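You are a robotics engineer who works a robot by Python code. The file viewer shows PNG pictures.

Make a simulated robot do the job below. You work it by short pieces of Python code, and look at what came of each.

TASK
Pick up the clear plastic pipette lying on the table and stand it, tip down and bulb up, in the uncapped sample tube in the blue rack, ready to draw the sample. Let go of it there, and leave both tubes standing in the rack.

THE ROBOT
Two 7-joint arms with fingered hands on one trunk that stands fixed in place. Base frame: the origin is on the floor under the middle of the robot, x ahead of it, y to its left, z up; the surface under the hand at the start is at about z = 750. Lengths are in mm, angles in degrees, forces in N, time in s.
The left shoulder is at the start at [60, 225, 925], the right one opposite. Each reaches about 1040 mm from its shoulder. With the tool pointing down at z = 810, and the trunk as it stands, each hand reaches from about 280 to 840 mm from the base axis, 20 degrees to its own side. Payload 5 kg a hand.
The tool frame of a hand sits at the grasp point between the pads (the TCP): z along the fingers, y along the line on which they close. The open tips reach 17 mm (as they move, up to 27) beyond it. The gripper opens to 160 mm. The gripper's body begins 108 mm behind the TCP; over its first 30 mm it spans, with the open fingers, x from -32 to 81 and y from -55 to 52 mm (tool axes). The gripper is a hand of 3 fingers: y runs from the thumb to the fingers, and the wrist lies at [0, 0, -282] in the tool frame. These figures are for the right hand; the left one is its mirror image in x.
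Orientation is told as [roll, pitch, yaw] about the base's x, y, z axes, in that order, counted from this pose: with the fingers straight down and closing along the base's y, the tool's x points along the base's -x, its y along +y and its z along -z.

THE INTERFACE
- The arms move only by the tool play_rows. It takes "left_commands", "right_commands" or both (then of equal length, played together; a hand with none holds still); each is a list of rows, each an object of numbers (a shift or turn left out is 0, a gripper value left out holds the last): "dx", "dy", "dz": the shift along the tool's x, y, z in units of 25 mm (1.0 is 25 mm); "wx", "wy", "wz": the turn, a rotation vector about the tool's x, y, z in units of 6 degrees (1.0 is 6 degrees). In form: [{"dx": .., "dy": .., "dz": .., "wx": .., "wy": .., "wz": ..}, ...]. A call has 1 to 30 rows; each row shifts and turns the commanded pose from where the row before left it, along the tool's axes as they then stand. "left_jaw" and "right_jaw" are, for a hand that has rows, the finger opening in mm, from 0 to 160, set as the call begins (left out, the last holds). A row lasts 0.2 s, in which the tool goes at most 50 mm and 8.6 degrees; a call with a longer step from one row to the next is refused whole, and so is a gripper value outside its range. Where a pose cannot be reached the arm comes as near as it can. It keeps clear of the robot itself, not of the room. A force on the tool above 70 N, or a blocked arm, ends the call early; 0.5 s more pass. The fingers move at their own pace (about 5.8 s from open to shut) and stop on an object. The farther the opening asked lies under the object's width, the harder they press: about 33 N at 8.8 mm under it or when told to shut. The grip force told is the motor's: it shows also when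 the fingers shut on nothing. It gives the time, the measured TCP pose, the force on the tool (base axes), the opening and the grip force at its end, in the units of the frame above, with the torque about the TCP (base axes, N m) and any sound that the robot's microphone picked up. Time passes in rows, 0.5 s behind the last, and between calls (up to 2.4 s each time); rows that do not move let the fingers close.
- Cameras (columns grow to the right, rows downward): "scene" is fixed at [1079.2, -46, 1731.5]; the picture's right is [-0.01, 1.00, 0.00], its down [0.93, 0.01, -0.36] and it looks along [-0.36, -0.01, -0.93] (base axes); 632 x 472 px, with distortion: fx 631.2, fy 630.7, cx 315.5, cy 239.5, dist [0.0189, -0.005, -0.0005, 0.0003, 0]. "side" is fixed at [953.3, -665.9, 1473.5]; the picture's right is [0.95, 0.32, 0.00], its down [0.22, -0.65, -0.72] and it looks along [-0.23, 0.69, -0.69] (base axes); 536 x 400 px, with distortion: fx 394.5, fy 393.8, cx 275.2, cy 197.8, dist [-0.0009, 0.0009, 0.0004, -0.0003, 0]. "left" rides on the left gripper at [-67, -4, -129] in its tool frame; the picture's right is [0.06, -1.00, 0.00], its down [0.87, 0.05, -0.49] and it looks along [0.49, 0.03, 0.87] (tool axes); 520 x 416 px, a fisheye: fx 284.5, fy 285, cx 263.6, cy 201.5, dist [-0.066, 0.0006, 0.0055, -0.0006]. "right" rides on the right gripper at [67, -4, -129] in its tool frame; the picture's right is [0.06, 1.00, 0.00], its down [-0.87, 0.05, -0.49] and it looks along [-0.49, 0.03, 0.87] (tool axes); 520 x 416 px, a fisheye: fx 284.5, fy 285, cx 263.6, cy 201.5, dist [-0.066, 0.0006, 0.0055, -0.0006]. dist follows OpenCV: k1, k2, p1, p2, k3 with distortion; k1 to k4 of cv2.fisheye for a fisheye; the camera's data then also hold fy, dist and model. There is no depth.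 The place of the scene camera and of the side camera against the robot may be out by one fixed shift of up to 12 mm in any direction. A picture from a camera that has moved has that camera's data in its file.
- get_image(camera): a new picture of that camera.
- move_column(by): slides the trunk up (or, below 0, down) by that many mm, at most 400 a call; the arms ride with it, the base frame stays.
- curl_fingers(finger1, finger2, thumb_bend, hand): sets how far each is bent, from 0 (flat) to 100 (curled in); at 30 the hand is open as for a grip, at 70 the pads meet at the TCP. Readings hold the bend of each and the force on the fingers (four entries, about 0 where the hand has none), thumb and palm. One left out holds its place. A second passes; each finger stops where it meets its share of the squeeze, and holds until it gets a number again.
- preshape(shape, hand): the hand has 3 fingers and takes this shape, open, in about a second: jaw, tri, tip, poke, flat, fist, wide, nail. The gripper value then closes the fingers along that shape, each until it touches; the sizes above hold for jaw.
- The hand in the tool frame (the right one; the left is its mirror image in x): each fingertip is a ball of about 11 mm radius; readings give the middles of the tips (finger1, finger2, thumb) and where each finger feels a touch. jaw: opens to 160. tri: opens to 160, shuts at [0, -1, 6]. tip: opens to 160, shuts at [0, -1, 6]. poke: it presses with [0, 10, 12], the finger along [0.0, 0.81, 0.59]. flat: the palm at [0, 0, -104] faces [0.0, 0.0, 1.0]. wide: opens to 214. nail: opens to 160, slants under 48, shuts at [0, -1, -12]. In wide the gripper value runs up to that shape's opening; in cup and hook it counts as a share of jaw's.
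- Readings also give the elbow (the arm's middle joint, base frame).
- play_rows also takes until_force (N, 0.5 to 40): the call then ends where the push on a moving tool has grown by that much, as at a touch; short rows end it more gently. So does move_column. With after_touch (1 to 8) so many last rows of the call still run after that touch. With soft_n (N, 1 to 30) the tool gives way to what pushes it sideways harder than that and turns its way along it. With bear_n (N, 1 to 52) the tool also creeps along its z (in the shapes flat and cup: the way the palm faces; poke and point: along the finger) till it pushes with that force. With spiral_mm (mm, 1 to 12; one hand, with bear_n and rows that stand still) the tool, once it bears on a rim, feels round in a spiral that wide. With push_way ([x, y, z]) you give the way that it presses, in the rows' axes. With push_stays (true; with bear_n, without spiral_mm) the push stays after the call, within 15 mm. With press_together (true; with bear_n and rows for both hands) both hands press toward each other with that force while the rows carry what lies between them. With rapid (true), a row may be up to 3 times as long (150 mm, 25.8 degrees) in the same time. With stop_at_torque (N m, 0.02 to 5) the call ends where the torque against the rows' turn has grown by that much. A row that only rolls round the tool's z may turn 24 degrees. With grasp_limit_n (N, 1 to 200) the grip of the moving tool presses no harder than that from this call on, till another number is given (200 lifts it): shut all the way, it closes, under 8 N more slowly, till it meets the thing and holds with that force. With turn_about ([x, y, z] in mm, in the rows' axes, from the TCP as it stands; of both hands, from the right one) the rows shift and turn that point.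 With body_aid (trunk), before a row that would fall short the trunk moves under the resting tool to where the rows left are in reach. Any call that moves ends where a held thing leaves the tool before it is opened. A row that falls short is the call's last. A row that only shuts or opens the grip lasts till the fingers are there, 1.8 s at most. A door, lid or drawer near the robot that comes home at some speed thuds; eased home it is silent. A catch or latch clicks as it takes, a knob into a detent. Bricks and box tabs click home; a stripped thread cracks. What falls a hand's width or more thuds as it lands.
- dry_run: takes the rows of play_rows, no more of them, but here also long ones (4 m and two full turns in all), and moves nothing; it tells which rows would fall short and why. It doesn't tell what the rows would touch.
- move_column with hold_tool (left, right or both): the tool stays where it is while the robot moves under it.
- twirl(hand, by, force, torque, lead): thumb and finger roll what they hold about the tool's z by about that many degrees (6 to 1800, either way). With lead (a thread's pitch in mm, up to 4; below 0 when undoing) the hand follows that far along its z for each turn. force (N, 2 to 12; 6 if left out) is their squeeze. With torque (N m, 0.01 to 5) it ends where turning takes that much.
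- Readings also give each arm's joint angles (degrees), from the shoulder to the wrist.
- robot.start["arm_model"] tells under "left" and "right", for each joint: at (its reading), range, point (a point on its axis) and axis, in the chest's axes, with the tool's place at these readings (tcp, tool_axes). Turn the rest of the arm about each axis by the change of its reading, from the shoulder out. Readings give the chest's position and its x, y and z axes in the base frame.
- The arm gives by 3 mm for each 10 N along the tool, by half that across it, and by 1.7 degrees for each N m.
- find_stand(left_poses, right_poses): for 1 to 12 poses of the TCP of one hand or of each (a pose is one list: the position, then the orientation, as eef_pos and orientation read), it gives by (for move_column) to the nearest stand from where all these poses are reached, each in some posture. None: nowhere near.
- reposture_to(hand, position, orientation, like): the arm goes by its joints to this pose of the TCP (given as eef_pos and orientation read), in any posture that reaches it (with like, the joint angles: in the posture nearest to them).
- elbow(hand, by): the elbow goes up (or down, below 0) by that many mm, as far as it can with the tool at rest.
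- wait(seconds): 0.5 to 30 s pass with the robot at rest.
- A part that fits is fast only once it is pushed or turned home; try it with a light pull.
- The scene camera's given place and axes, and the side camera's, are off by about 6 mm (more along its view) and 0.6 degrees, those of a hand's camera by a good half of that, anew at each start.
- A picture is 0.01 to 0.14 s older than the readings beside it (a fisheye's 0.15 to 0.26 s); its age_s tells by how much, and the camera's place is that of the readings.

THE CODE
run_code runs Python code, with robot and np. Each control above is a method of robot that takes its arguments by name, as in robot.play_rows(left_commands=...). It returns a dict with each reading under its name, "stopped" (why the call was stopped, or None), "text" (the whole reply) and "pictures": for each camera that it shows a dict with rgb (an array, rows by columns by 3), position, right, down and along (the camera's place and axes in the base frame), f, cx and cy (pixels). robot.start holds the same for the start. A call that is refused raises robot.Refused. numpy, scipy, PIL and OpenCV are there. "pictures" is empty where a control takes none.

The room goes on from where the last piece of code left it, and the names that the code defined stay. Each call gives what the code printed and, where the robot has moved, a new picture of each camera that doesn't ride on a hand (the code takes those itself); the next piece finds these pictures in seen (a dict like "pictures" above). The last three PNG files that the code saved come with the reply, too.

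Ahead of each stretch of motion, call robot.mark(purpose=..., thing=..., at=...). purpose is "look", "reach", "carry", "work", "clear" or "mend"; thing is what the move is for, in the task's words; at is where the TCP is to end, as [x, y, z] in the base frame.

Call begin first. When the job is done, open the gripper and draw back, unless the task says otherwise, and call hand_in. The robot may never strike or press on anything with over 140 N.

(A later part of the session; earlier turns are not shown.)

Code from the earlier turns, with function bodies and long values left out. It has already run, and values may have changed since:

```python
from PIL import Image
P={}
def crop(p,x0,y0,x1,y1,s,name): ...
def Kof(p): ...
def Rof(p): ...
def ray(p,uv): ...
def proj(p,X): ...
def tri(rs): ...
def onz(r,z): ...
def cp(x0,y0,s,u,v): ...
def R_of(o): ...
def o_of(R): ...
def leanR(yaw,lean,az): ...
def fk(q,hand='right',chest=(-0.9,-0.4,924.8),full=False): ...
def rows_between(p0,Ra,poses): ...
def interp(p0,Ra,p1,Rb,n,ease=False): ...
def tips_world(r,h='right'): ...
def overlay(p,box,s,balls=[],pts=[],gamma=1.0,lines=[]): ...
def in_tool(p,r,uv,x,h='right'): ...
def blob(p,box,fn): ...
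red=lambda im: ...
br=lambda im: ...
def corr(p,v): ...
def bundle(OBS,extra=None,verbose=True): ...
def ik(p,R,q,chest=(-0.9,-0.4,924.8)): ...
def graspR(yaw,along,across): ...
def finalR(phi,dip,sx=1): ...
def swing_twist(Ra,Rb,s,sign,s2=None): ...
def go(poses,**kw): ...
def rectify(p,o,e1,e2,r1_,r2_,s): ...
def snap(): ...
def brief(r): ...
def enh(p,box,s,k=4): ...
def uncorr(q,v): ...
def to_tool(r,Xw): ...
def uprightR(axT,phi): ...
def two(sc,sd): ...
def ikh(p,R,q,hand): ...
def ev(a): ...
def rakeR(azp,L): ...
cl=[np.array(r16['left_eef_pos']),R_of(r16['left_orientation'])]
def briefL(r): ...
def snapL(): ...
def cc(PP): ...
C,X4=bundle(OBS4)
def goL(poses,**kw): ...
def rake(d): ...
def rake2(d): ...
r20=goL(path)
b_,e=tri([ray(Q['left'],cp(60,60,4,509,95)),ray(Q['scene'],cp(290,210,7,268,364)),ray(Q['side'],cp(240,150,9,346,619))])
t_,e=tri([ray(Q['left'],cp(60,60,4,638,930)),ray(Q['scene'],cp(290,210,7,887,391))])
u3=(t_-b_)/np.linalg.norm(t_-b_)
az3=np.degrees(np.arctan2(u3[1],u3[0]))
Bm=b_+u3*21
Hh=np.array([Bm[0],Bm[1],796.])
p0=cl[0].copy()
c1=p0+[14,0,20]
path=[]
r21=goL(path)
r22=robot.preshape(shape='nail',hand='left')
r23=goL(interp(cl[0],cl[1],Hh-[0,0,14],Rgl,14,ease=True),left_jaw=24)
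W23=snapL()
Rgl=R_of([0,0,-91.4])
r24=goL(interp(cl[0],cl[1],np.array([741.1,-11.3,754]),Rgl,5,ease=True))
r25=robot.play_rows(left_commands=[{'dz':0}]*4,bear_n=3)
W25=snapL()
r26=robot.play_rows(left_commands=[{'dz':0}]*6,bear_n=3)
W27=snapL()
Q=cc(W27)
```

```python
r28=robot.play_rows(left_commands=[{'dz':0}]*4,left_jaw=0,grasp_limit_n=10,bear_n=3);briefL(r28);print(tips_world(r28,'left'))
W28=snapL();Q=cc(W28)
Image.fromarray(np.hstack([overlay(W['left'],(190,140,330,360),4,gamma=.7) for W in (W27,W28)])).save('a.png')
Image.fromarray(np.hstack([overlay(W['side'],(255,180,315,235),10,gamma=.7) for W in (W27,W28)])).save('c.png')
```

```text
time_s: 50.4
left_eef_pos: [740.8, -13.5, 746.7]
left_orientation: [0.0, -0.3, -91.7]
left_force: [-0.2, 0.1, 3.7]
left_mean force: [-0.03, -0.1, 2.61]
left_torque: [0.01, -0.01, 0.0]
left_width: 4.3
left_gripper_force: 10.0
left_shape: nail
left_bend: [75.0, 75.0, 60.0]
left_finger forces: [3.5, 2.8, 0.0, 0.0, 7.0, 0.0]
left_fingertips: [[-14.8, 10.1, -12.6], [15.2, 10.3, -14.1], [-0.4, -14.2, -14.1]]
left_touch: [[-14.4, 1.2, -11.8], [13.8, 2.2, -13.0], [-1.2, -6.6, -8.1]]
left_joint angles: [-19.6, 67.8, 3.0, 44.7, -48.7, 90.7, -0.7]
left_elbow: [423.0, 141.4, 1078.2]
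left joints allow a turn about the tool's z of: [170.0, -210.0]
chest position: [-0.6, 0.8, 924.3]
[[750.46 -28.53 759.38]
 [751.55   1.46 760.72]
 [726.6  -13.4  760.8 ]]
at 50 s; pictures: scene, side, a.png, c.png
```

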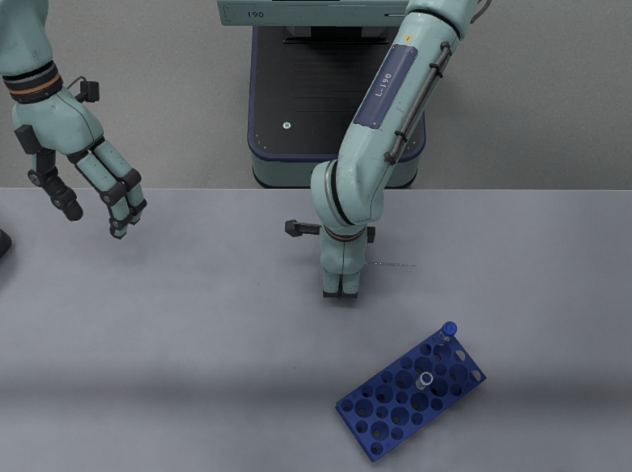

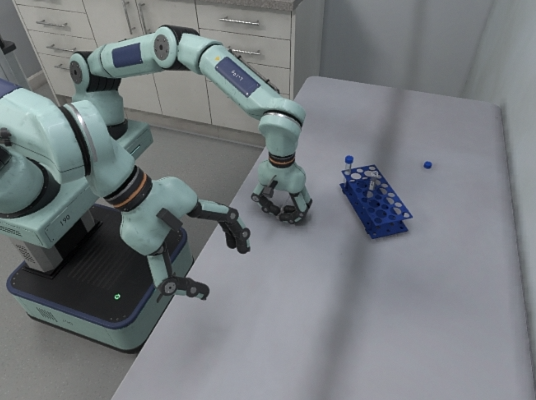

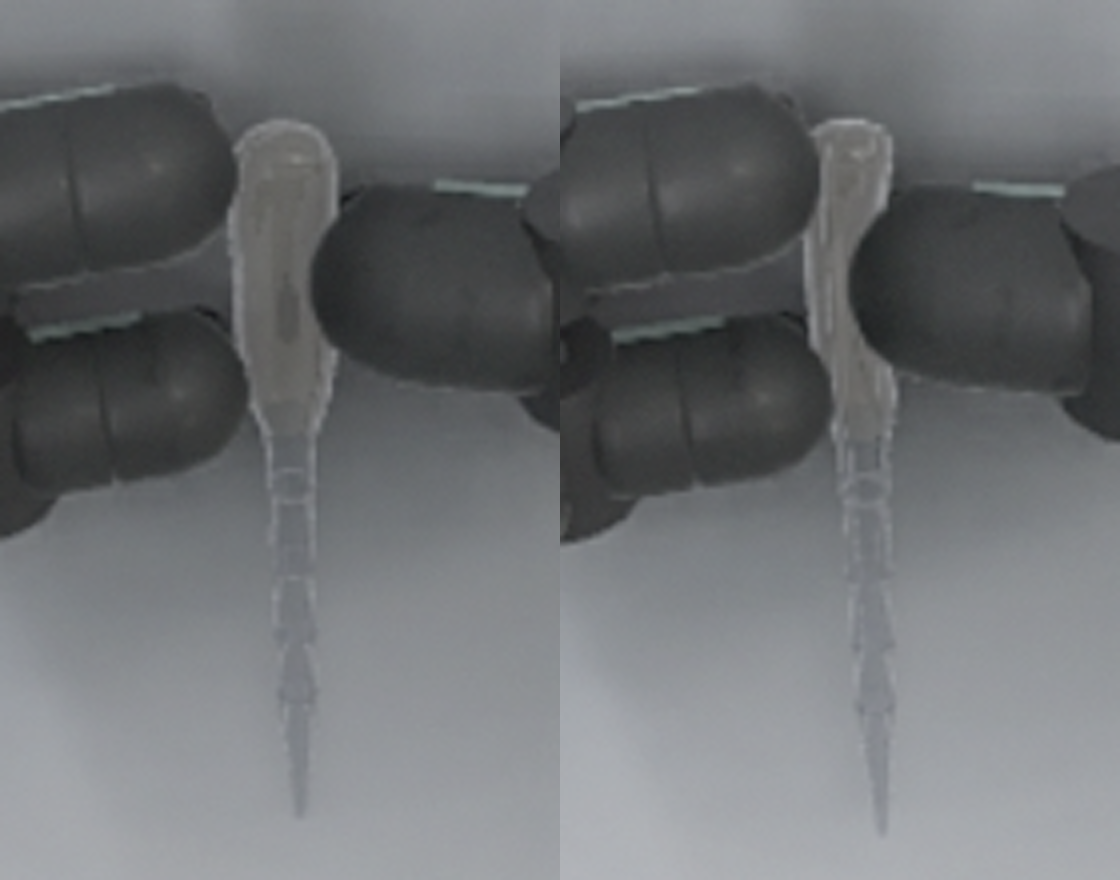

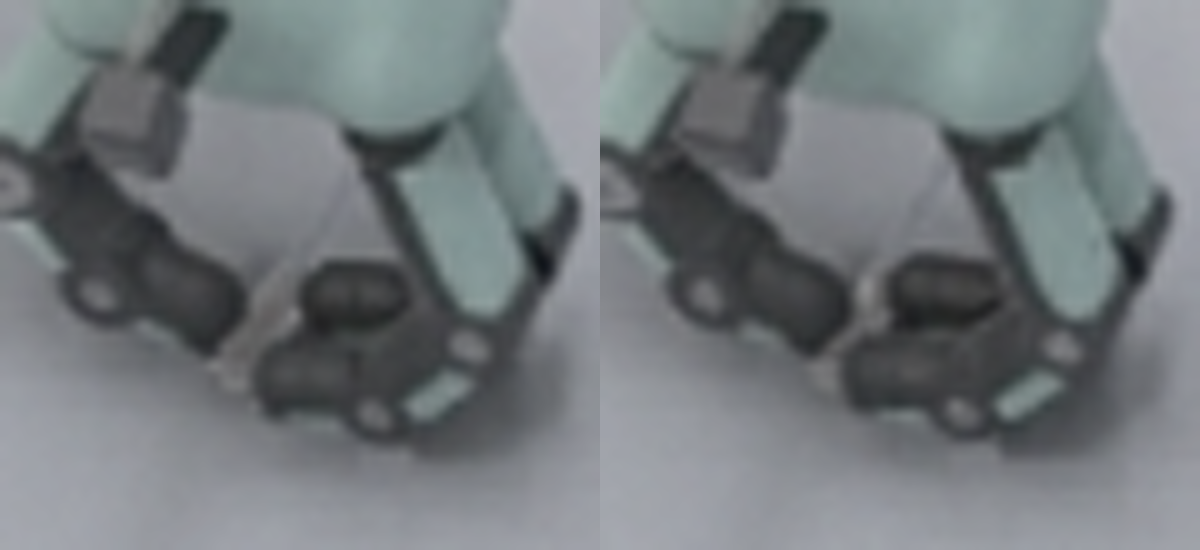

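```python
cl[:]=[np.array(r28['left_eef_pos']),R_of(r28['left_orientation'])]
p0=cl[0].copy()
robot.mark(purpose='carry',thing='clear plastic pipette',at=(p0+[0,0,20]).tolist())
r29=goL([(p0+[0,0,d],cl[1]) for d in (4,12,20)]);briefL(r29)
W29=snapL()
Image.fromarray(np.hstack([overlay(W['left'],(190,140,330,360),4,gamma=.7) for W in (W28,W29)])).save('a.png')
Image.fromarray(np.hstack([overlay(W['side'],(255,170,315,235),10,gamma=.7) for W in (W28,W29)])).save('c.png')
```

```text
time_s: 51.5
left_eef_pos: [741.3, -13.7, 766.4]
left_orientation: [0.0, -0.3, -91.7]
left_force: [0.7, -0.6, 0.3]
left_torque: [0.0, 0.0, -0.01]
left_width: 0.8
left_gripper_force: 10.1
left_shape: nail
left_bend: [75.0, 75.0, 61.0]
left_finger forces: [4.2, 3.8, 0.0, 0.0, 8.9, 0.0]
left_fingertips: [[-15.2, 8.8, -13.0], [15.4, 10.0, -11.8], [0.2, -13.8, -12.6]]
left_touch: [[-13.8, 1.3, -11.2], [14.5, 2.5, -11.4], [-1.1, -4.9, -6.4]]
left_joint angles: [-20.4, 67.1, 2.5, 43.2, -49.1, 93.4, -2.3]
left_elbow: [420.8, 140.7, 1083.0]
left joints allow a turn about the tool's z of: [170.0, -210.0]
chest position: [-0.3, 0.8, 924.3]
at 51 s; pictures: scene, side, a.png, c.png
```

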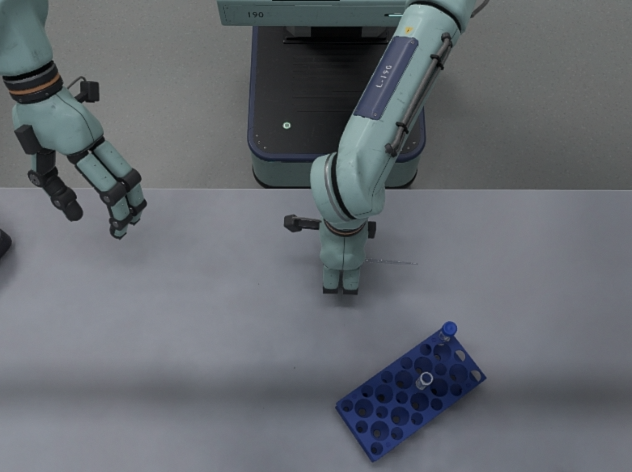

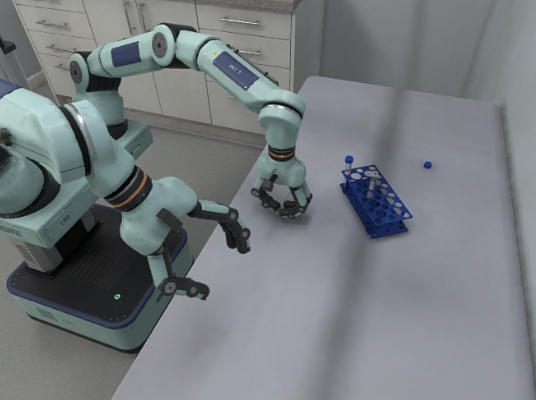

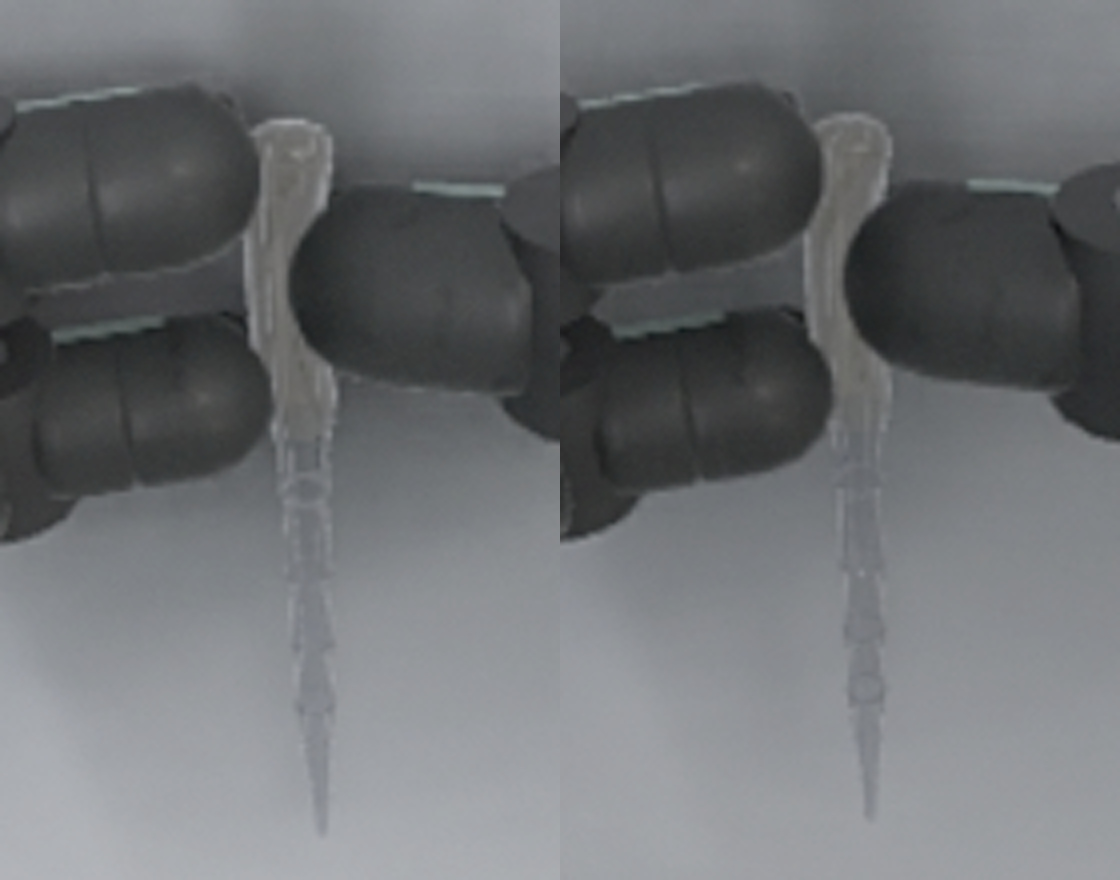

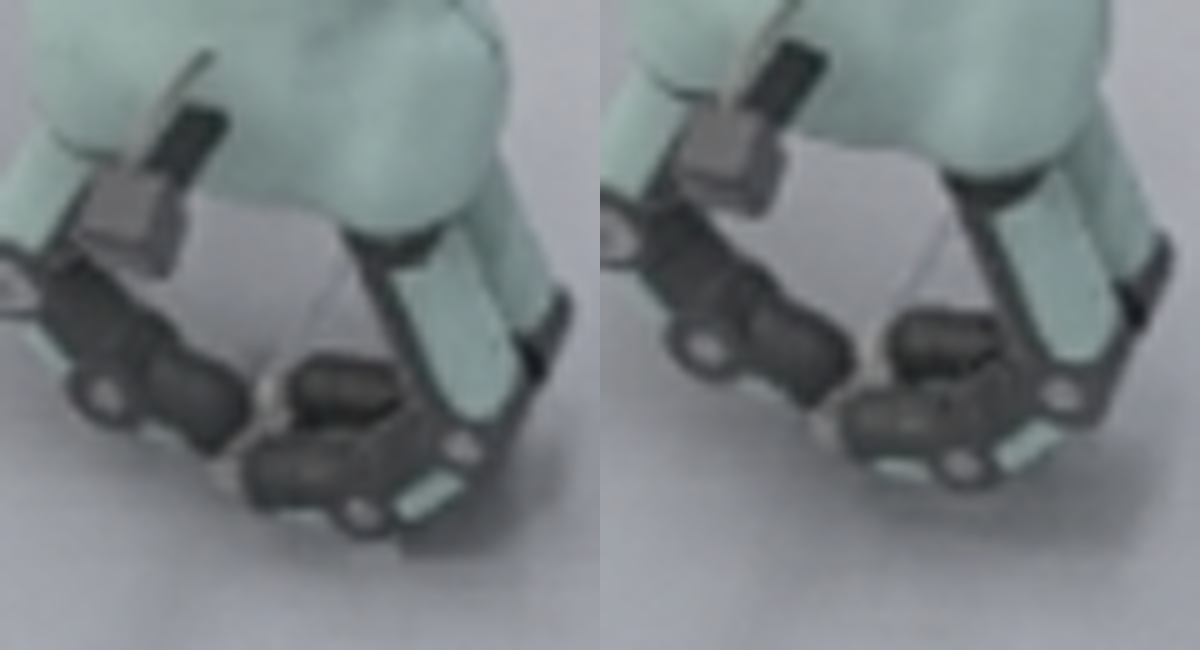

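```python
r30=robot.wait(seconds=2);briefL(r30)
W30=snapL()
Image.fromarray(np.hstack([enh(W['left'],(210,150,320,360),5,2) for W in (W29,W30)])).save('a.png')
Image.fromarray(np.vstack([enh(W['scene'],(340,240,440,285),10,3) for W in (W29,W30)])).save('b.png')
Image.fromarray(np.hstack([enh(W['side'],(255,160,315,235),10,2) for W in (W29,W30)])).save('c.png')
```

```text
time_s: 53.5
left_eef_pos: [741.2, -13.6, 766.4]
left_orientation: [0.0, -0.3, -91.7]
left_force: [-0.4, -0.5, 0.1]
left_mean force: [0.06, 0.09, -0.06]
left_torque: [-0.02, -0.03, -0.03]
left_width: 0.8
left_gripper_force: 9.8
left_shape: nail
left_bend: [75.0, 75.0, 61.0]
left_finger forces: [4.4, 4.2, 0.0, 0.1, 9.9, 0.1]
left_fingertips: [[-15.2, 8.8, -13.0], [15.4, 10.0, -11.8], [0.2, -13.8, -12.6]]
left_touch: [[-13.7, 0.6, -10.5], [14.0, 1.9, -10.8], [-0.8, -4.9, -6.2]]
left_joint angles: [-20.4, 67.1, 2.5, 43.1, -49.1, 93.4, -2.3]
left_elbow: [420.8, 140.7, 1083.0]
chest position: [-0.4, 0.8, 924.3]
at 53 s; pictures: scene, side, a.png, b.png, c.png
```

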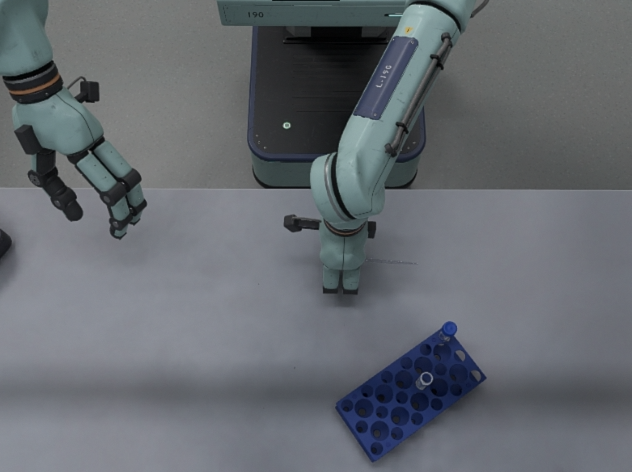

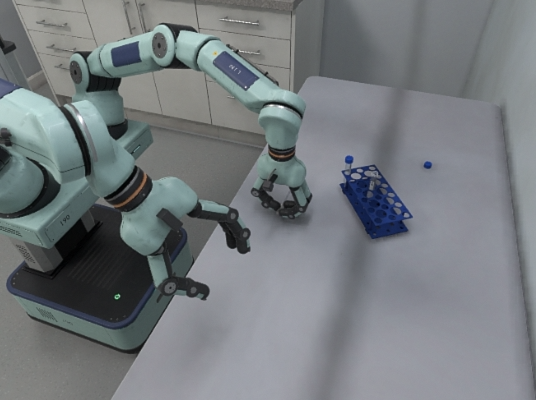

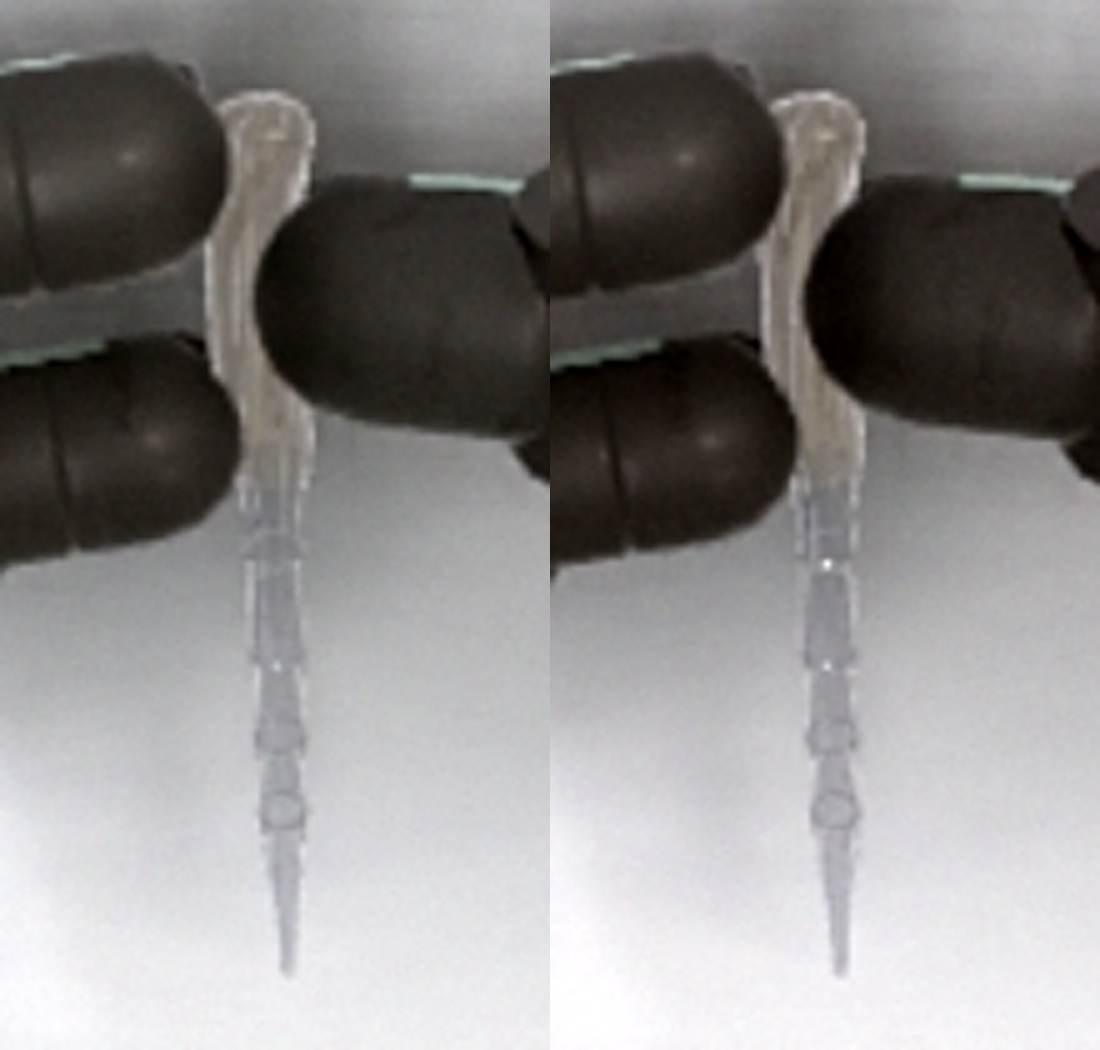

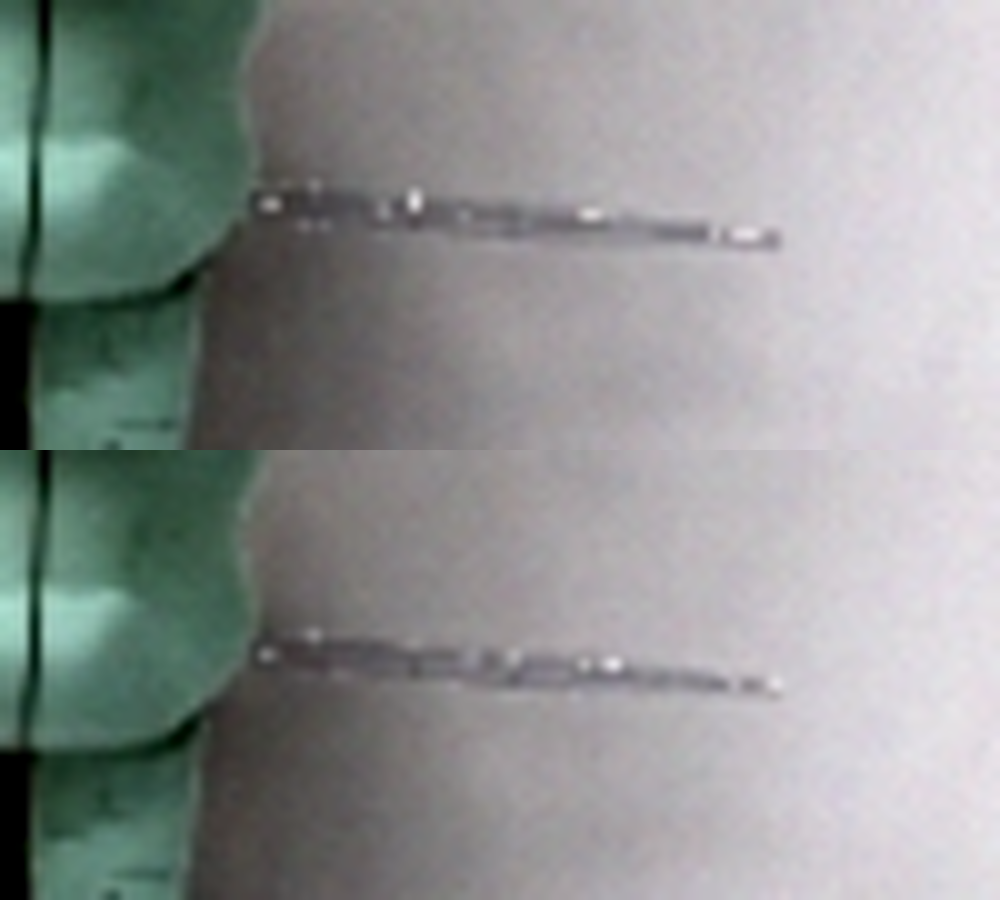

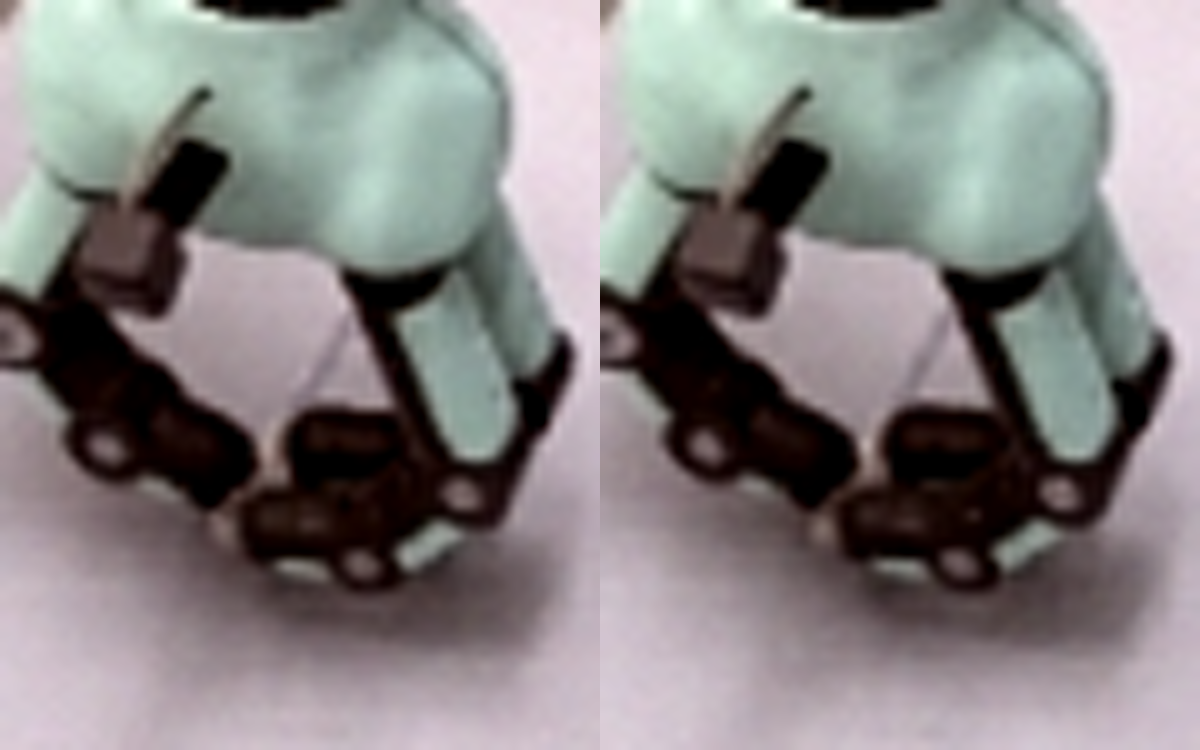

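```python
Q=cc(W30)
def to_toolL(r,Xw): return R_of(r['left_orientation']).T@(Xw-np.array(r['left_eef_pos']))
T,e=tri([ray(Q['left'],cp(210,150,5,290,978)),ray(Q['scene'],cp(340,240,10,783,239))]);tipL=to_toolL(r30,T);print(T,e,tipL)
o,d=ray(Q['left'],cp(210,150,5,264,90))
for z in (-11,-9,-7): 
    b=onz((o,d),766.4-z);print(z,to_toolL(r30,b),np.linalg.norm(b-T))
endL=to_toolL(r30,onz((o,d),766.4+10));axL=(tipL-endL)/np.linalg.norm(tipL-endL);print(axL)
def ringfit(p,c0,r0=5.3):
    from scipy.ndimage import map_coordinates
    from scipy.optimize import minimize
    im=p['rgb'][...,0].astype(float);th=np.linspace(0,2*np.pi,60,endpoint=False)
    f=lambda x:-map_coordinates(im,[x[1]+x[2]*np.sin(th),x[0]+x[2]*np.cos(th)],order=3).mean()
    return minimize(f,[*c0,r0],method='Nelder-Mead',options=dict(initial_simplex=np.array([*c0,r0])+np.vstack([np.zeros(3),np.eye(3)*.5]))).x
a=ringfit(P['scene'],(425.5,377.3));b=ringfit(Q['scene'],(426.3,378));print(a,b)
M=X4['mouth']+onz(ray(Q['scene'],b[:2]),853)-onz(ray(Q['scene'],a[:2]),853);print(M,onz(ray(Q['scene'],b[:2]),853))
Rfl=uprightR(axL,-38);pfl=M+[0,0,22]-Rfl@tipL;print(pfl,o_of(Rfl),swing_twist(cl[1],Rfl,1,0)[1])
wv=np.r_[0.25,0.5,0.75,np.ones(15),0.85,0.65,0.45,0.2];ss=np.cumsum(wv)/wv.sum()
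p0=cl[0].copy();c1=p0+[5,0,130];c2=pfl+[-110,-60,10]
path=[((1-s)**3*p0+3*s*(1-s)**2*c1+3*s*s*(1-s)*c2+s**3*pfl,swing_twist(cl[1],Rfl,s,0)[0]) for s in ss]
rows=rows_between(cl[0],cl[1],path)
print(max(6*np.linalg.norm([r['wx'],r['wy'],r['wz']]) for r in rows),max(25*np.linalg.norm([r['dx'],r['dy'],r['dz']]) for r in rows))
q=np.array(r30['left_joint angles'])
ext=[(pfl-[0,0,d],Rfl) for d in (30,60,90,120)]
for i,(p,R) in enumerate(path+ext):
    q,e=ikh(p,R,q,'left');tw=p+R@tipL
    if i%2==1:print(i,p.round(),tw.round(),round(np.linalg.norm(tw-X4['cap'])),q.round(),round(e,1))
print(robot.dry_run(left_commands=rows_between(cl[0],cl[1],path+ext))['text'])
```

```text
[747.66 113.3  774.92] [np.float64(1.1), np.float64(1.1)] [126.99   2.69  -9.18]
-11 [-21.35  -1.72 -10.89] 148.41819256350206
-9 [-20.53  -1.67  -8.89] 147.58253314065172
-7 [-19.7   -1.62  -6.9 ] 146.77390819865664
[1.   0.03 0.  ]
[425.43 377.35   5.59] [426.03 377.94   5.66]
[942.84 103.63 853.65] [943.37 103.17 853.  ]
[ 951.22   98.45 1002.62] [-80.83 -88.28  42.83] -55.1571181663894
5.638809475053851 20.635877691187538
1 [742. -13. 782.] [743. 114. 786.] 148 [-20.  63.   3.  49. -47.  87.   3.] 0.0
3 [748. -11. 818.] [738. 116. 808.] 144 [-19.  55.   4.  60. -41.  74.  14.] 0.0
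5 [759.  -5. 857.] [739. 118. 830.] 137 [-17.  47.   5.  68. -36.  61.  23.] 0.0
7 [776.   4. 893.] [748. 119. 847.] 125 [-14.  42.   6.  74. -29.  48.  29.] 0.0
9 [797.  15. 925.] [765. 119. 859.] 108 [-11.  39.   7.  78. -20.  37.  31.] 0.0
11 [822.  28. 953.] [789. 118. 869.] 86 [-6. 37. 10. 80. -7. 27. 27.] 0.0
13 [850.  43. 975.] [820. 116. 875.] 60 [ 0. 38. 15. 80. 13. 19. 14.] 0.0
15 [881.  60. 992.] [856. 112. 878.] 40 [ 9. 42. 25. 78. 39. 14. -9.] 0.1
17 [ 914.   78. 1001.] [896. 108. 879.] 48 [ 16.  48.  32.  74.  67.  16. -39.] 0.1
19 [ 940.   92. 1003.] [929. 105. 877.] 71 [ 18.  53.  33.  69.  77.  23. -51.] 0.0
21 [ 951.   98. 1003.] [943. 104. 876.] 84 [ 18.  56.  34.  66.  79.  26. -53.] 0.0
23 [951.  98. 943.] [943. 104. 816.] 90 [ 20.  60.  33.  67.  85.  29. -64.] 0.0
25 [951.  98. 883.] [943. 104. 756.] 129 [ 21.  65.  32.  67.  87.  33. -72.] 0.0
every row is in reach
left fingertips at the last pose, as now bent (base frame): [[946.0, 115.0, 897.0], [947.0, 115.0, 867.0], [932.0, 97.0, 883.0]]
at 53 s; pictures: scene, side
```

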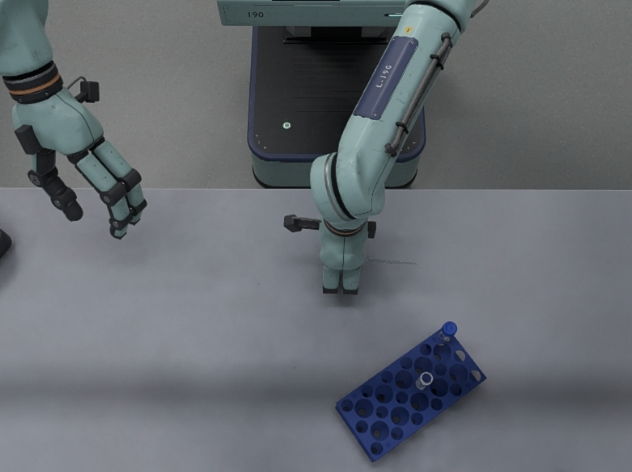

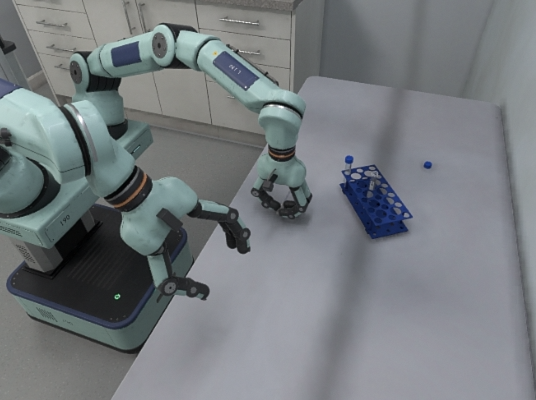

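```python
robot.mark(purpose='carry',thing='clear plastic pipette',at=pfl.tolist())
r31=goL(path);briefL(r31)
W31=snapL();Q=cc(W31)
tw=np.array(r31['left_eef_pos'])+R_of(r31['left_orientation'])@tipL;print(tw,R_of(r31['left_orientation'])@axL)
Image.fromarray(np.hstack([overlay(Q['left'],(200,140,340,400),4,gamma=.7),overlay(Q['left'],(200,140,340,400),4,gamma=.7,pts=[tw,M])])).save('a.png')
Image.fromarray(overlay(Q['side'],(335,95,415,215),9,gamma=.8)).save('b.png')
Image.fromarray(overlay(Q['scene'],(400,350,480,430),12,gamma=.7)).save('c.png')
```

```text
time_s: 58.9
left_eef_pos: [952.3, 98.6, 1003.3]
left_orientation: [-76.1, -88.3, 38.1]
left_force: [0.0, -0.1, -0.4]
left_torque: [-0.03, 0.0, -0.01]
left_width: 0.0
left_gripper_force: 9.8
left_shape: nail
left_bend: [75.0, 74.0, 61.0]
left_finger forces: [4.4, 4.4, 0.0, 0.1, 10.9, 0.0]
left_fingertips: [[-14.9, 8.7, -12.0], [15.4, 10.0, -11.8], [0.2, -13.8, -12.6]]
left_touch: [[-14.5, 0.1, -11.2], [14.5, 2.5, -10.8], [-1.0, -5.5, -5.0]]
left_joint angles: [30.7, 69.8, 70.5, 66.3, -10.4, 8.3, 17.2]
left_elbow: [408.6, 418.8, 987.7]
left joints allow a turn about the tool's z of: [230.0, -220.0]
chest position: [-0.4, 0.8, 924.3]
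[943.76 104.05 876.35] [-0.  0. -1.]
at 59 s; pictures: scene, side, a.png, b.png, c.png
```

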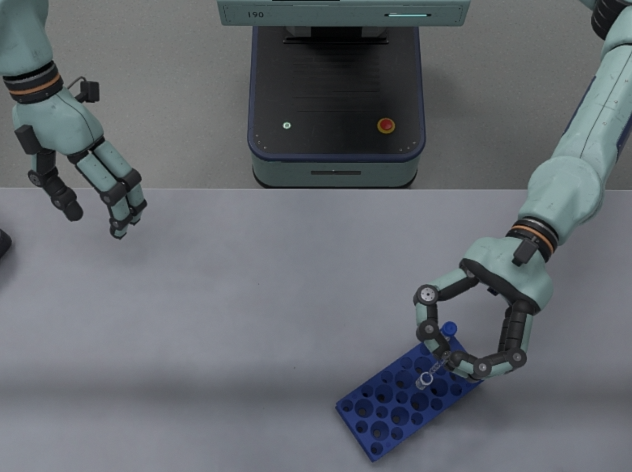

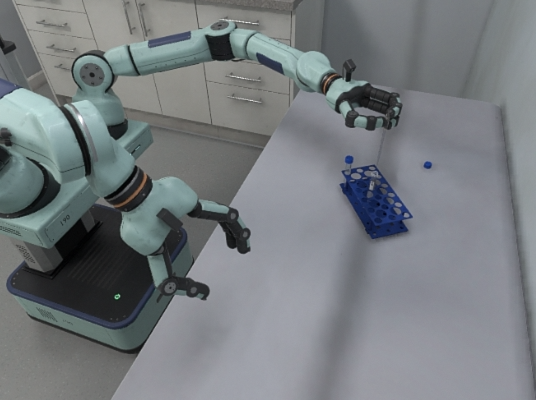

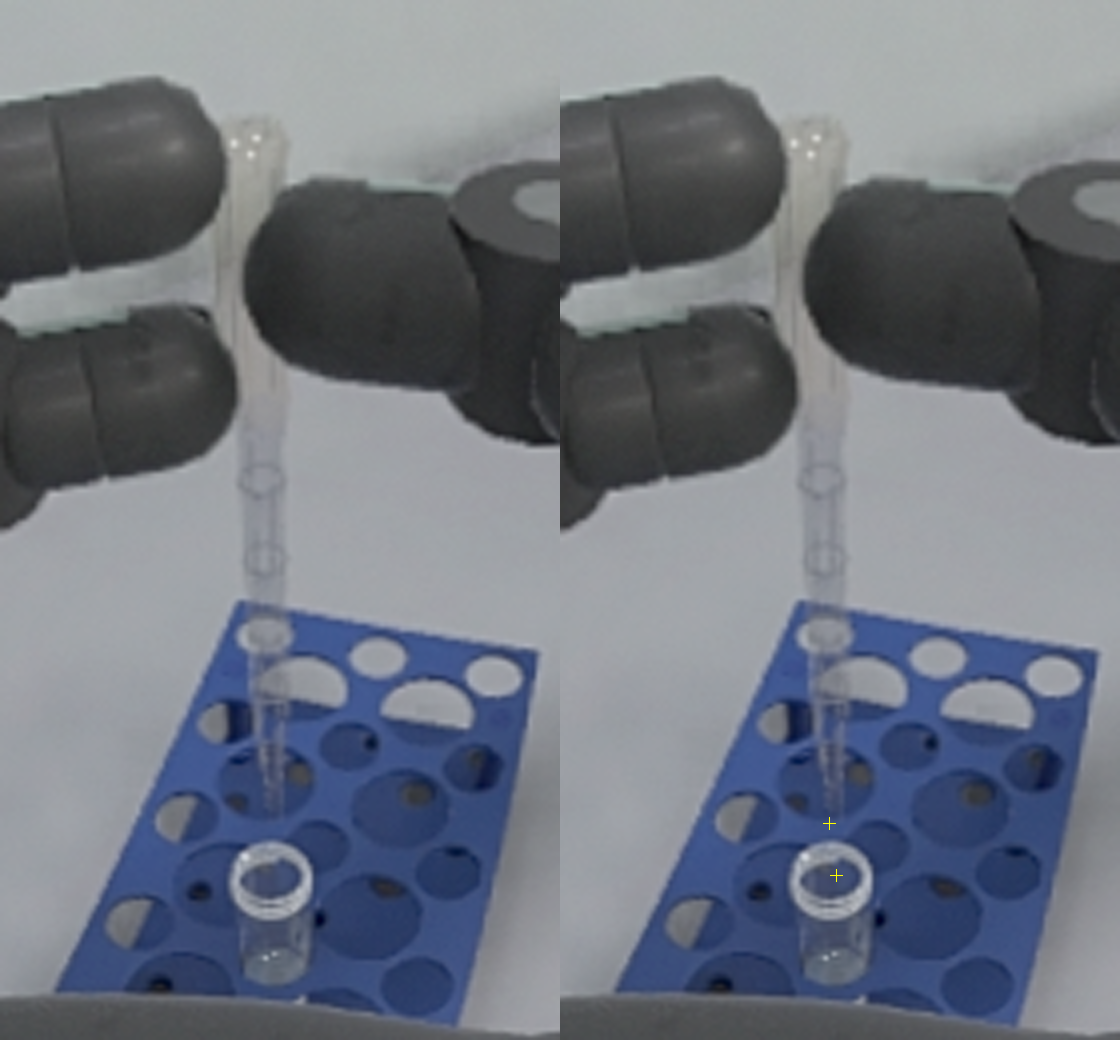

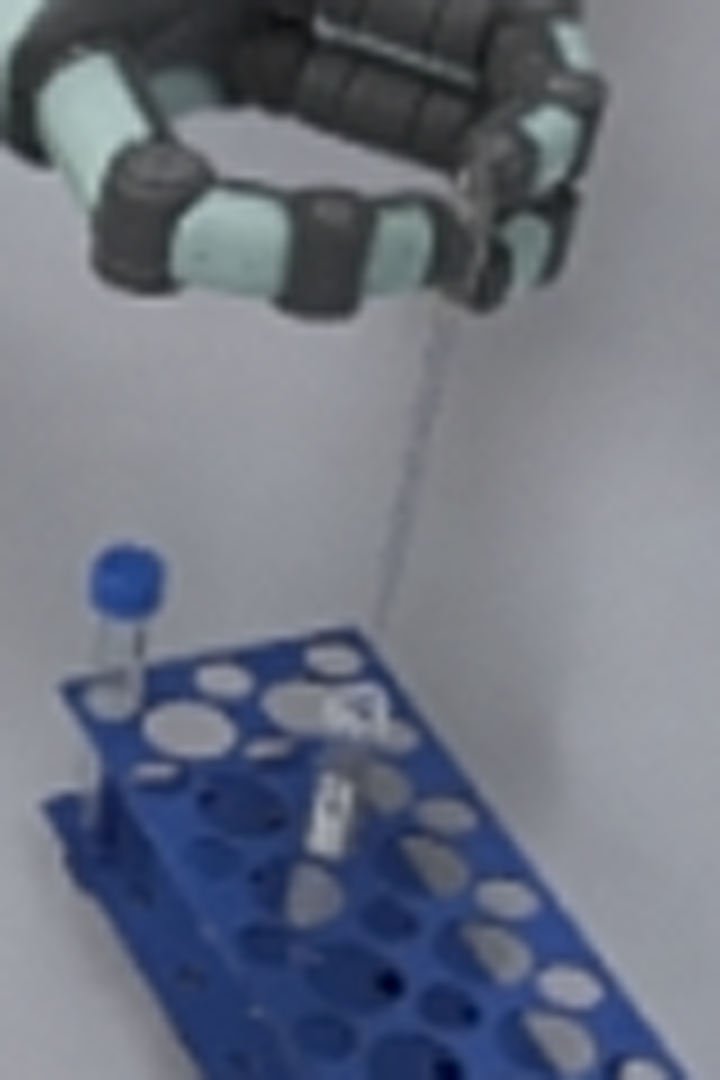

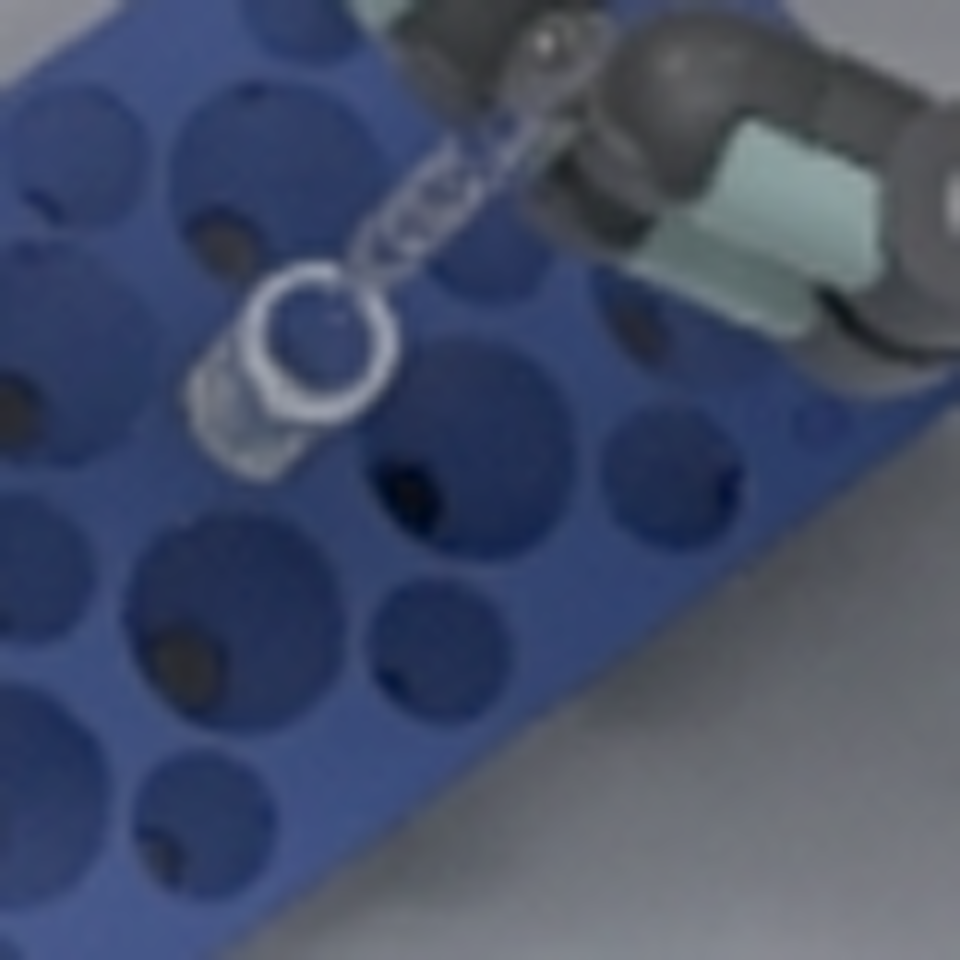

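```python
Tt,e=tri([ray(Q['left'],cp(200,140,4,274,818)),ray(Q['side'],cp(335,95,9,379,638)),ray(Q['scene'],cp(400,350,12,335,318))]);print(Tt,e,to_toolL(r31,Tt))
Mm,e=tri([ray(Q['left'],cp(200,140,4,272,876)),ray(Q['side'],cp(335,95,9,358,708)),ray(Q['scene'],b[:2])]);print(Mm,e)
Hb,e=tri([ray(Q['left'],cp(200,140,4,276,955)),ray(Q['side'],cp(335,95,9,330,840)),ray(Q['scene'],cp(400,350,12,258,405))]);print('tube at plate',Hb,e)
Bt,e=tri([ray(Q['left'],cp(200,140,4,252,150)),ray(Q['side'],cp(335,95,9,472,180)),ray(Q['scene'],cp(400,350,12,562,50))]);print('bulb cap centre',Bt,e,to_toolL(r31,Bt))
print(Tt-Mm,(Tt-Bt))
Image.fromarray(enh(Q['left'],(245,310,295,392),11,2)).save('a.png')
Image.fromarray(enh(Q['side'],(360,120,400,195),12,3)).save('b.png')
```

```text
[944.37 102.25 877.65] [np.float64(1.0), np.float64(1.0), np.float64(1.2)] [125.72   1.62  -7.6 ]
[943.37 103.72 852.58] [np.float64(0.4), np.float64(0.2), np.float64(0.5)]
tube at plate [943.73 103.57 804.42] [np.float64(0.4), np.float64(0.2), np.float64(0.2)]
bulb cap centre [ 942.71  101.29 1019.84] [np.float64(1.3), np.float64(0.5), np.float64(1.5)] [-16.36  -4.26  -9.33]
[ 1.   -1.47 25.07] [   1.66    0.97 -142.2 ]
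at 59 s; pictures: a.png, b.png
```

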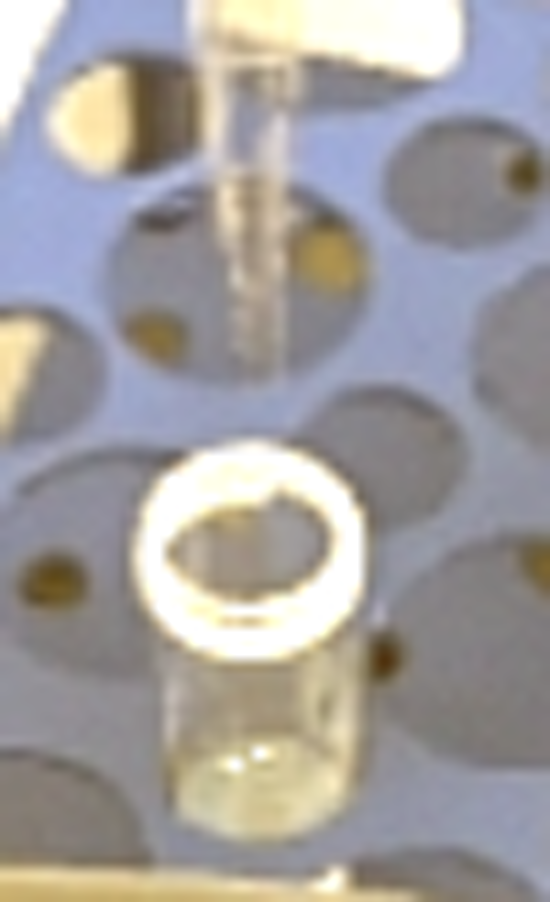

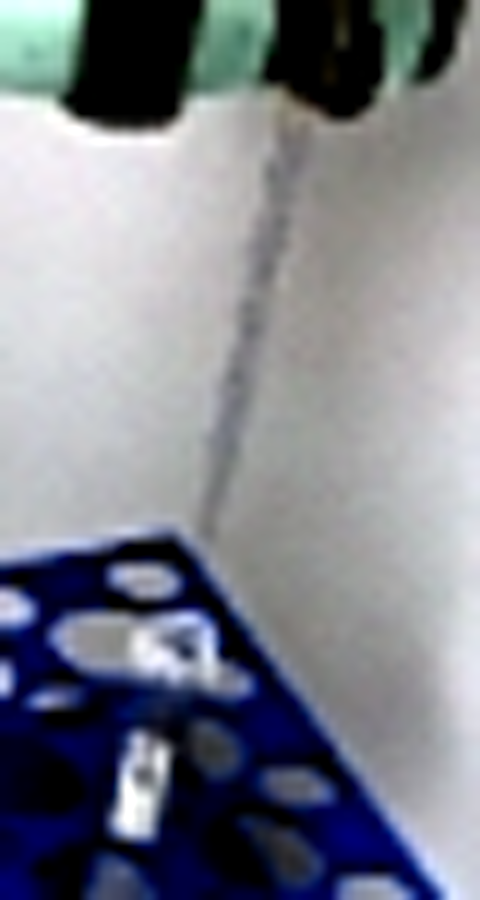

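```python
cl[:]=[np.array(r31['left_eef_pos']),R_of(r31['left_orientation'])]
pI=cl[0]+[-0.6,1.3,0]
print(robot.dry_run(left_commands=rows_between(cl[0],cl[1],[(pI-[0,0,d],cl[1]) for d in (20,50,80,115)]))['text'])
robot.mark(purpose='carry',thing='clear plastic pipette',at=(pI-[0,0,115]).tolist())
r32=goL([(pI-[0,0,d],cl[1]) for d in np.linspace(4,50,11)],until_force=2.5);briefL(r32)
W32=snapL();Q=cc(W32)
Image.fromarray(overlay(Q['left'],(200,140,340,400),4,gamma=.7)).save('a.png')
Image.fromarray(overlay(Q['side'],(335,95,415,215),9,gamma=.8)).save('b.png')
Image.fromarray(overlay(Q['scene'],(400,340,480,420),12,gamma=.7)).save('c.png')
```

```text
every row is in reach
left fingertips at the last pose, as now bent (base frame): [[947.0, 115.0, 902.0], [947.0, 116.0, 872.0], [932.0, 97.0, 888.0]]
time_s: 61.6
left_eef_pos: [949.6, 99.4, 952.8]
left_orientation: [-76.0, -88.3, 38.0]
left_force: [-0.7, 1.3, -0.3]
left_torque: [0.04, -0.01, 0.02]
left_width: 0.0
left_gripper_force: 10.2
left_shape: nail
left_bend: [75.0, 74.0, 61.0]
left_finger forces: [4.4, 4.6, 0.0, 0.1, 10.8, 0.1]
left_fingertips: [[-14.9, 8.7, -12.0], [15.4, 10.0, -11.8], [0.2, -13.8, -12.6]]
left_touch: [[-14.2, 1.2, -10.8], [13.9, 2.0, -11.7], [-1.0, -4.5, -4.7]]
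left_joint angles: [33.2, 75.4, 73.1, 68.0, -12.2, 6.8, 13.4]
left_elbow: [409.0, 427.4, 948.9]
left joints allow a turn about the tool's z of: [230.0, -230.0]
chest position: [-0.4, 0.9, 924.3]
at 62 s; pictures: scene, side, a.png, b.png, c.png
```

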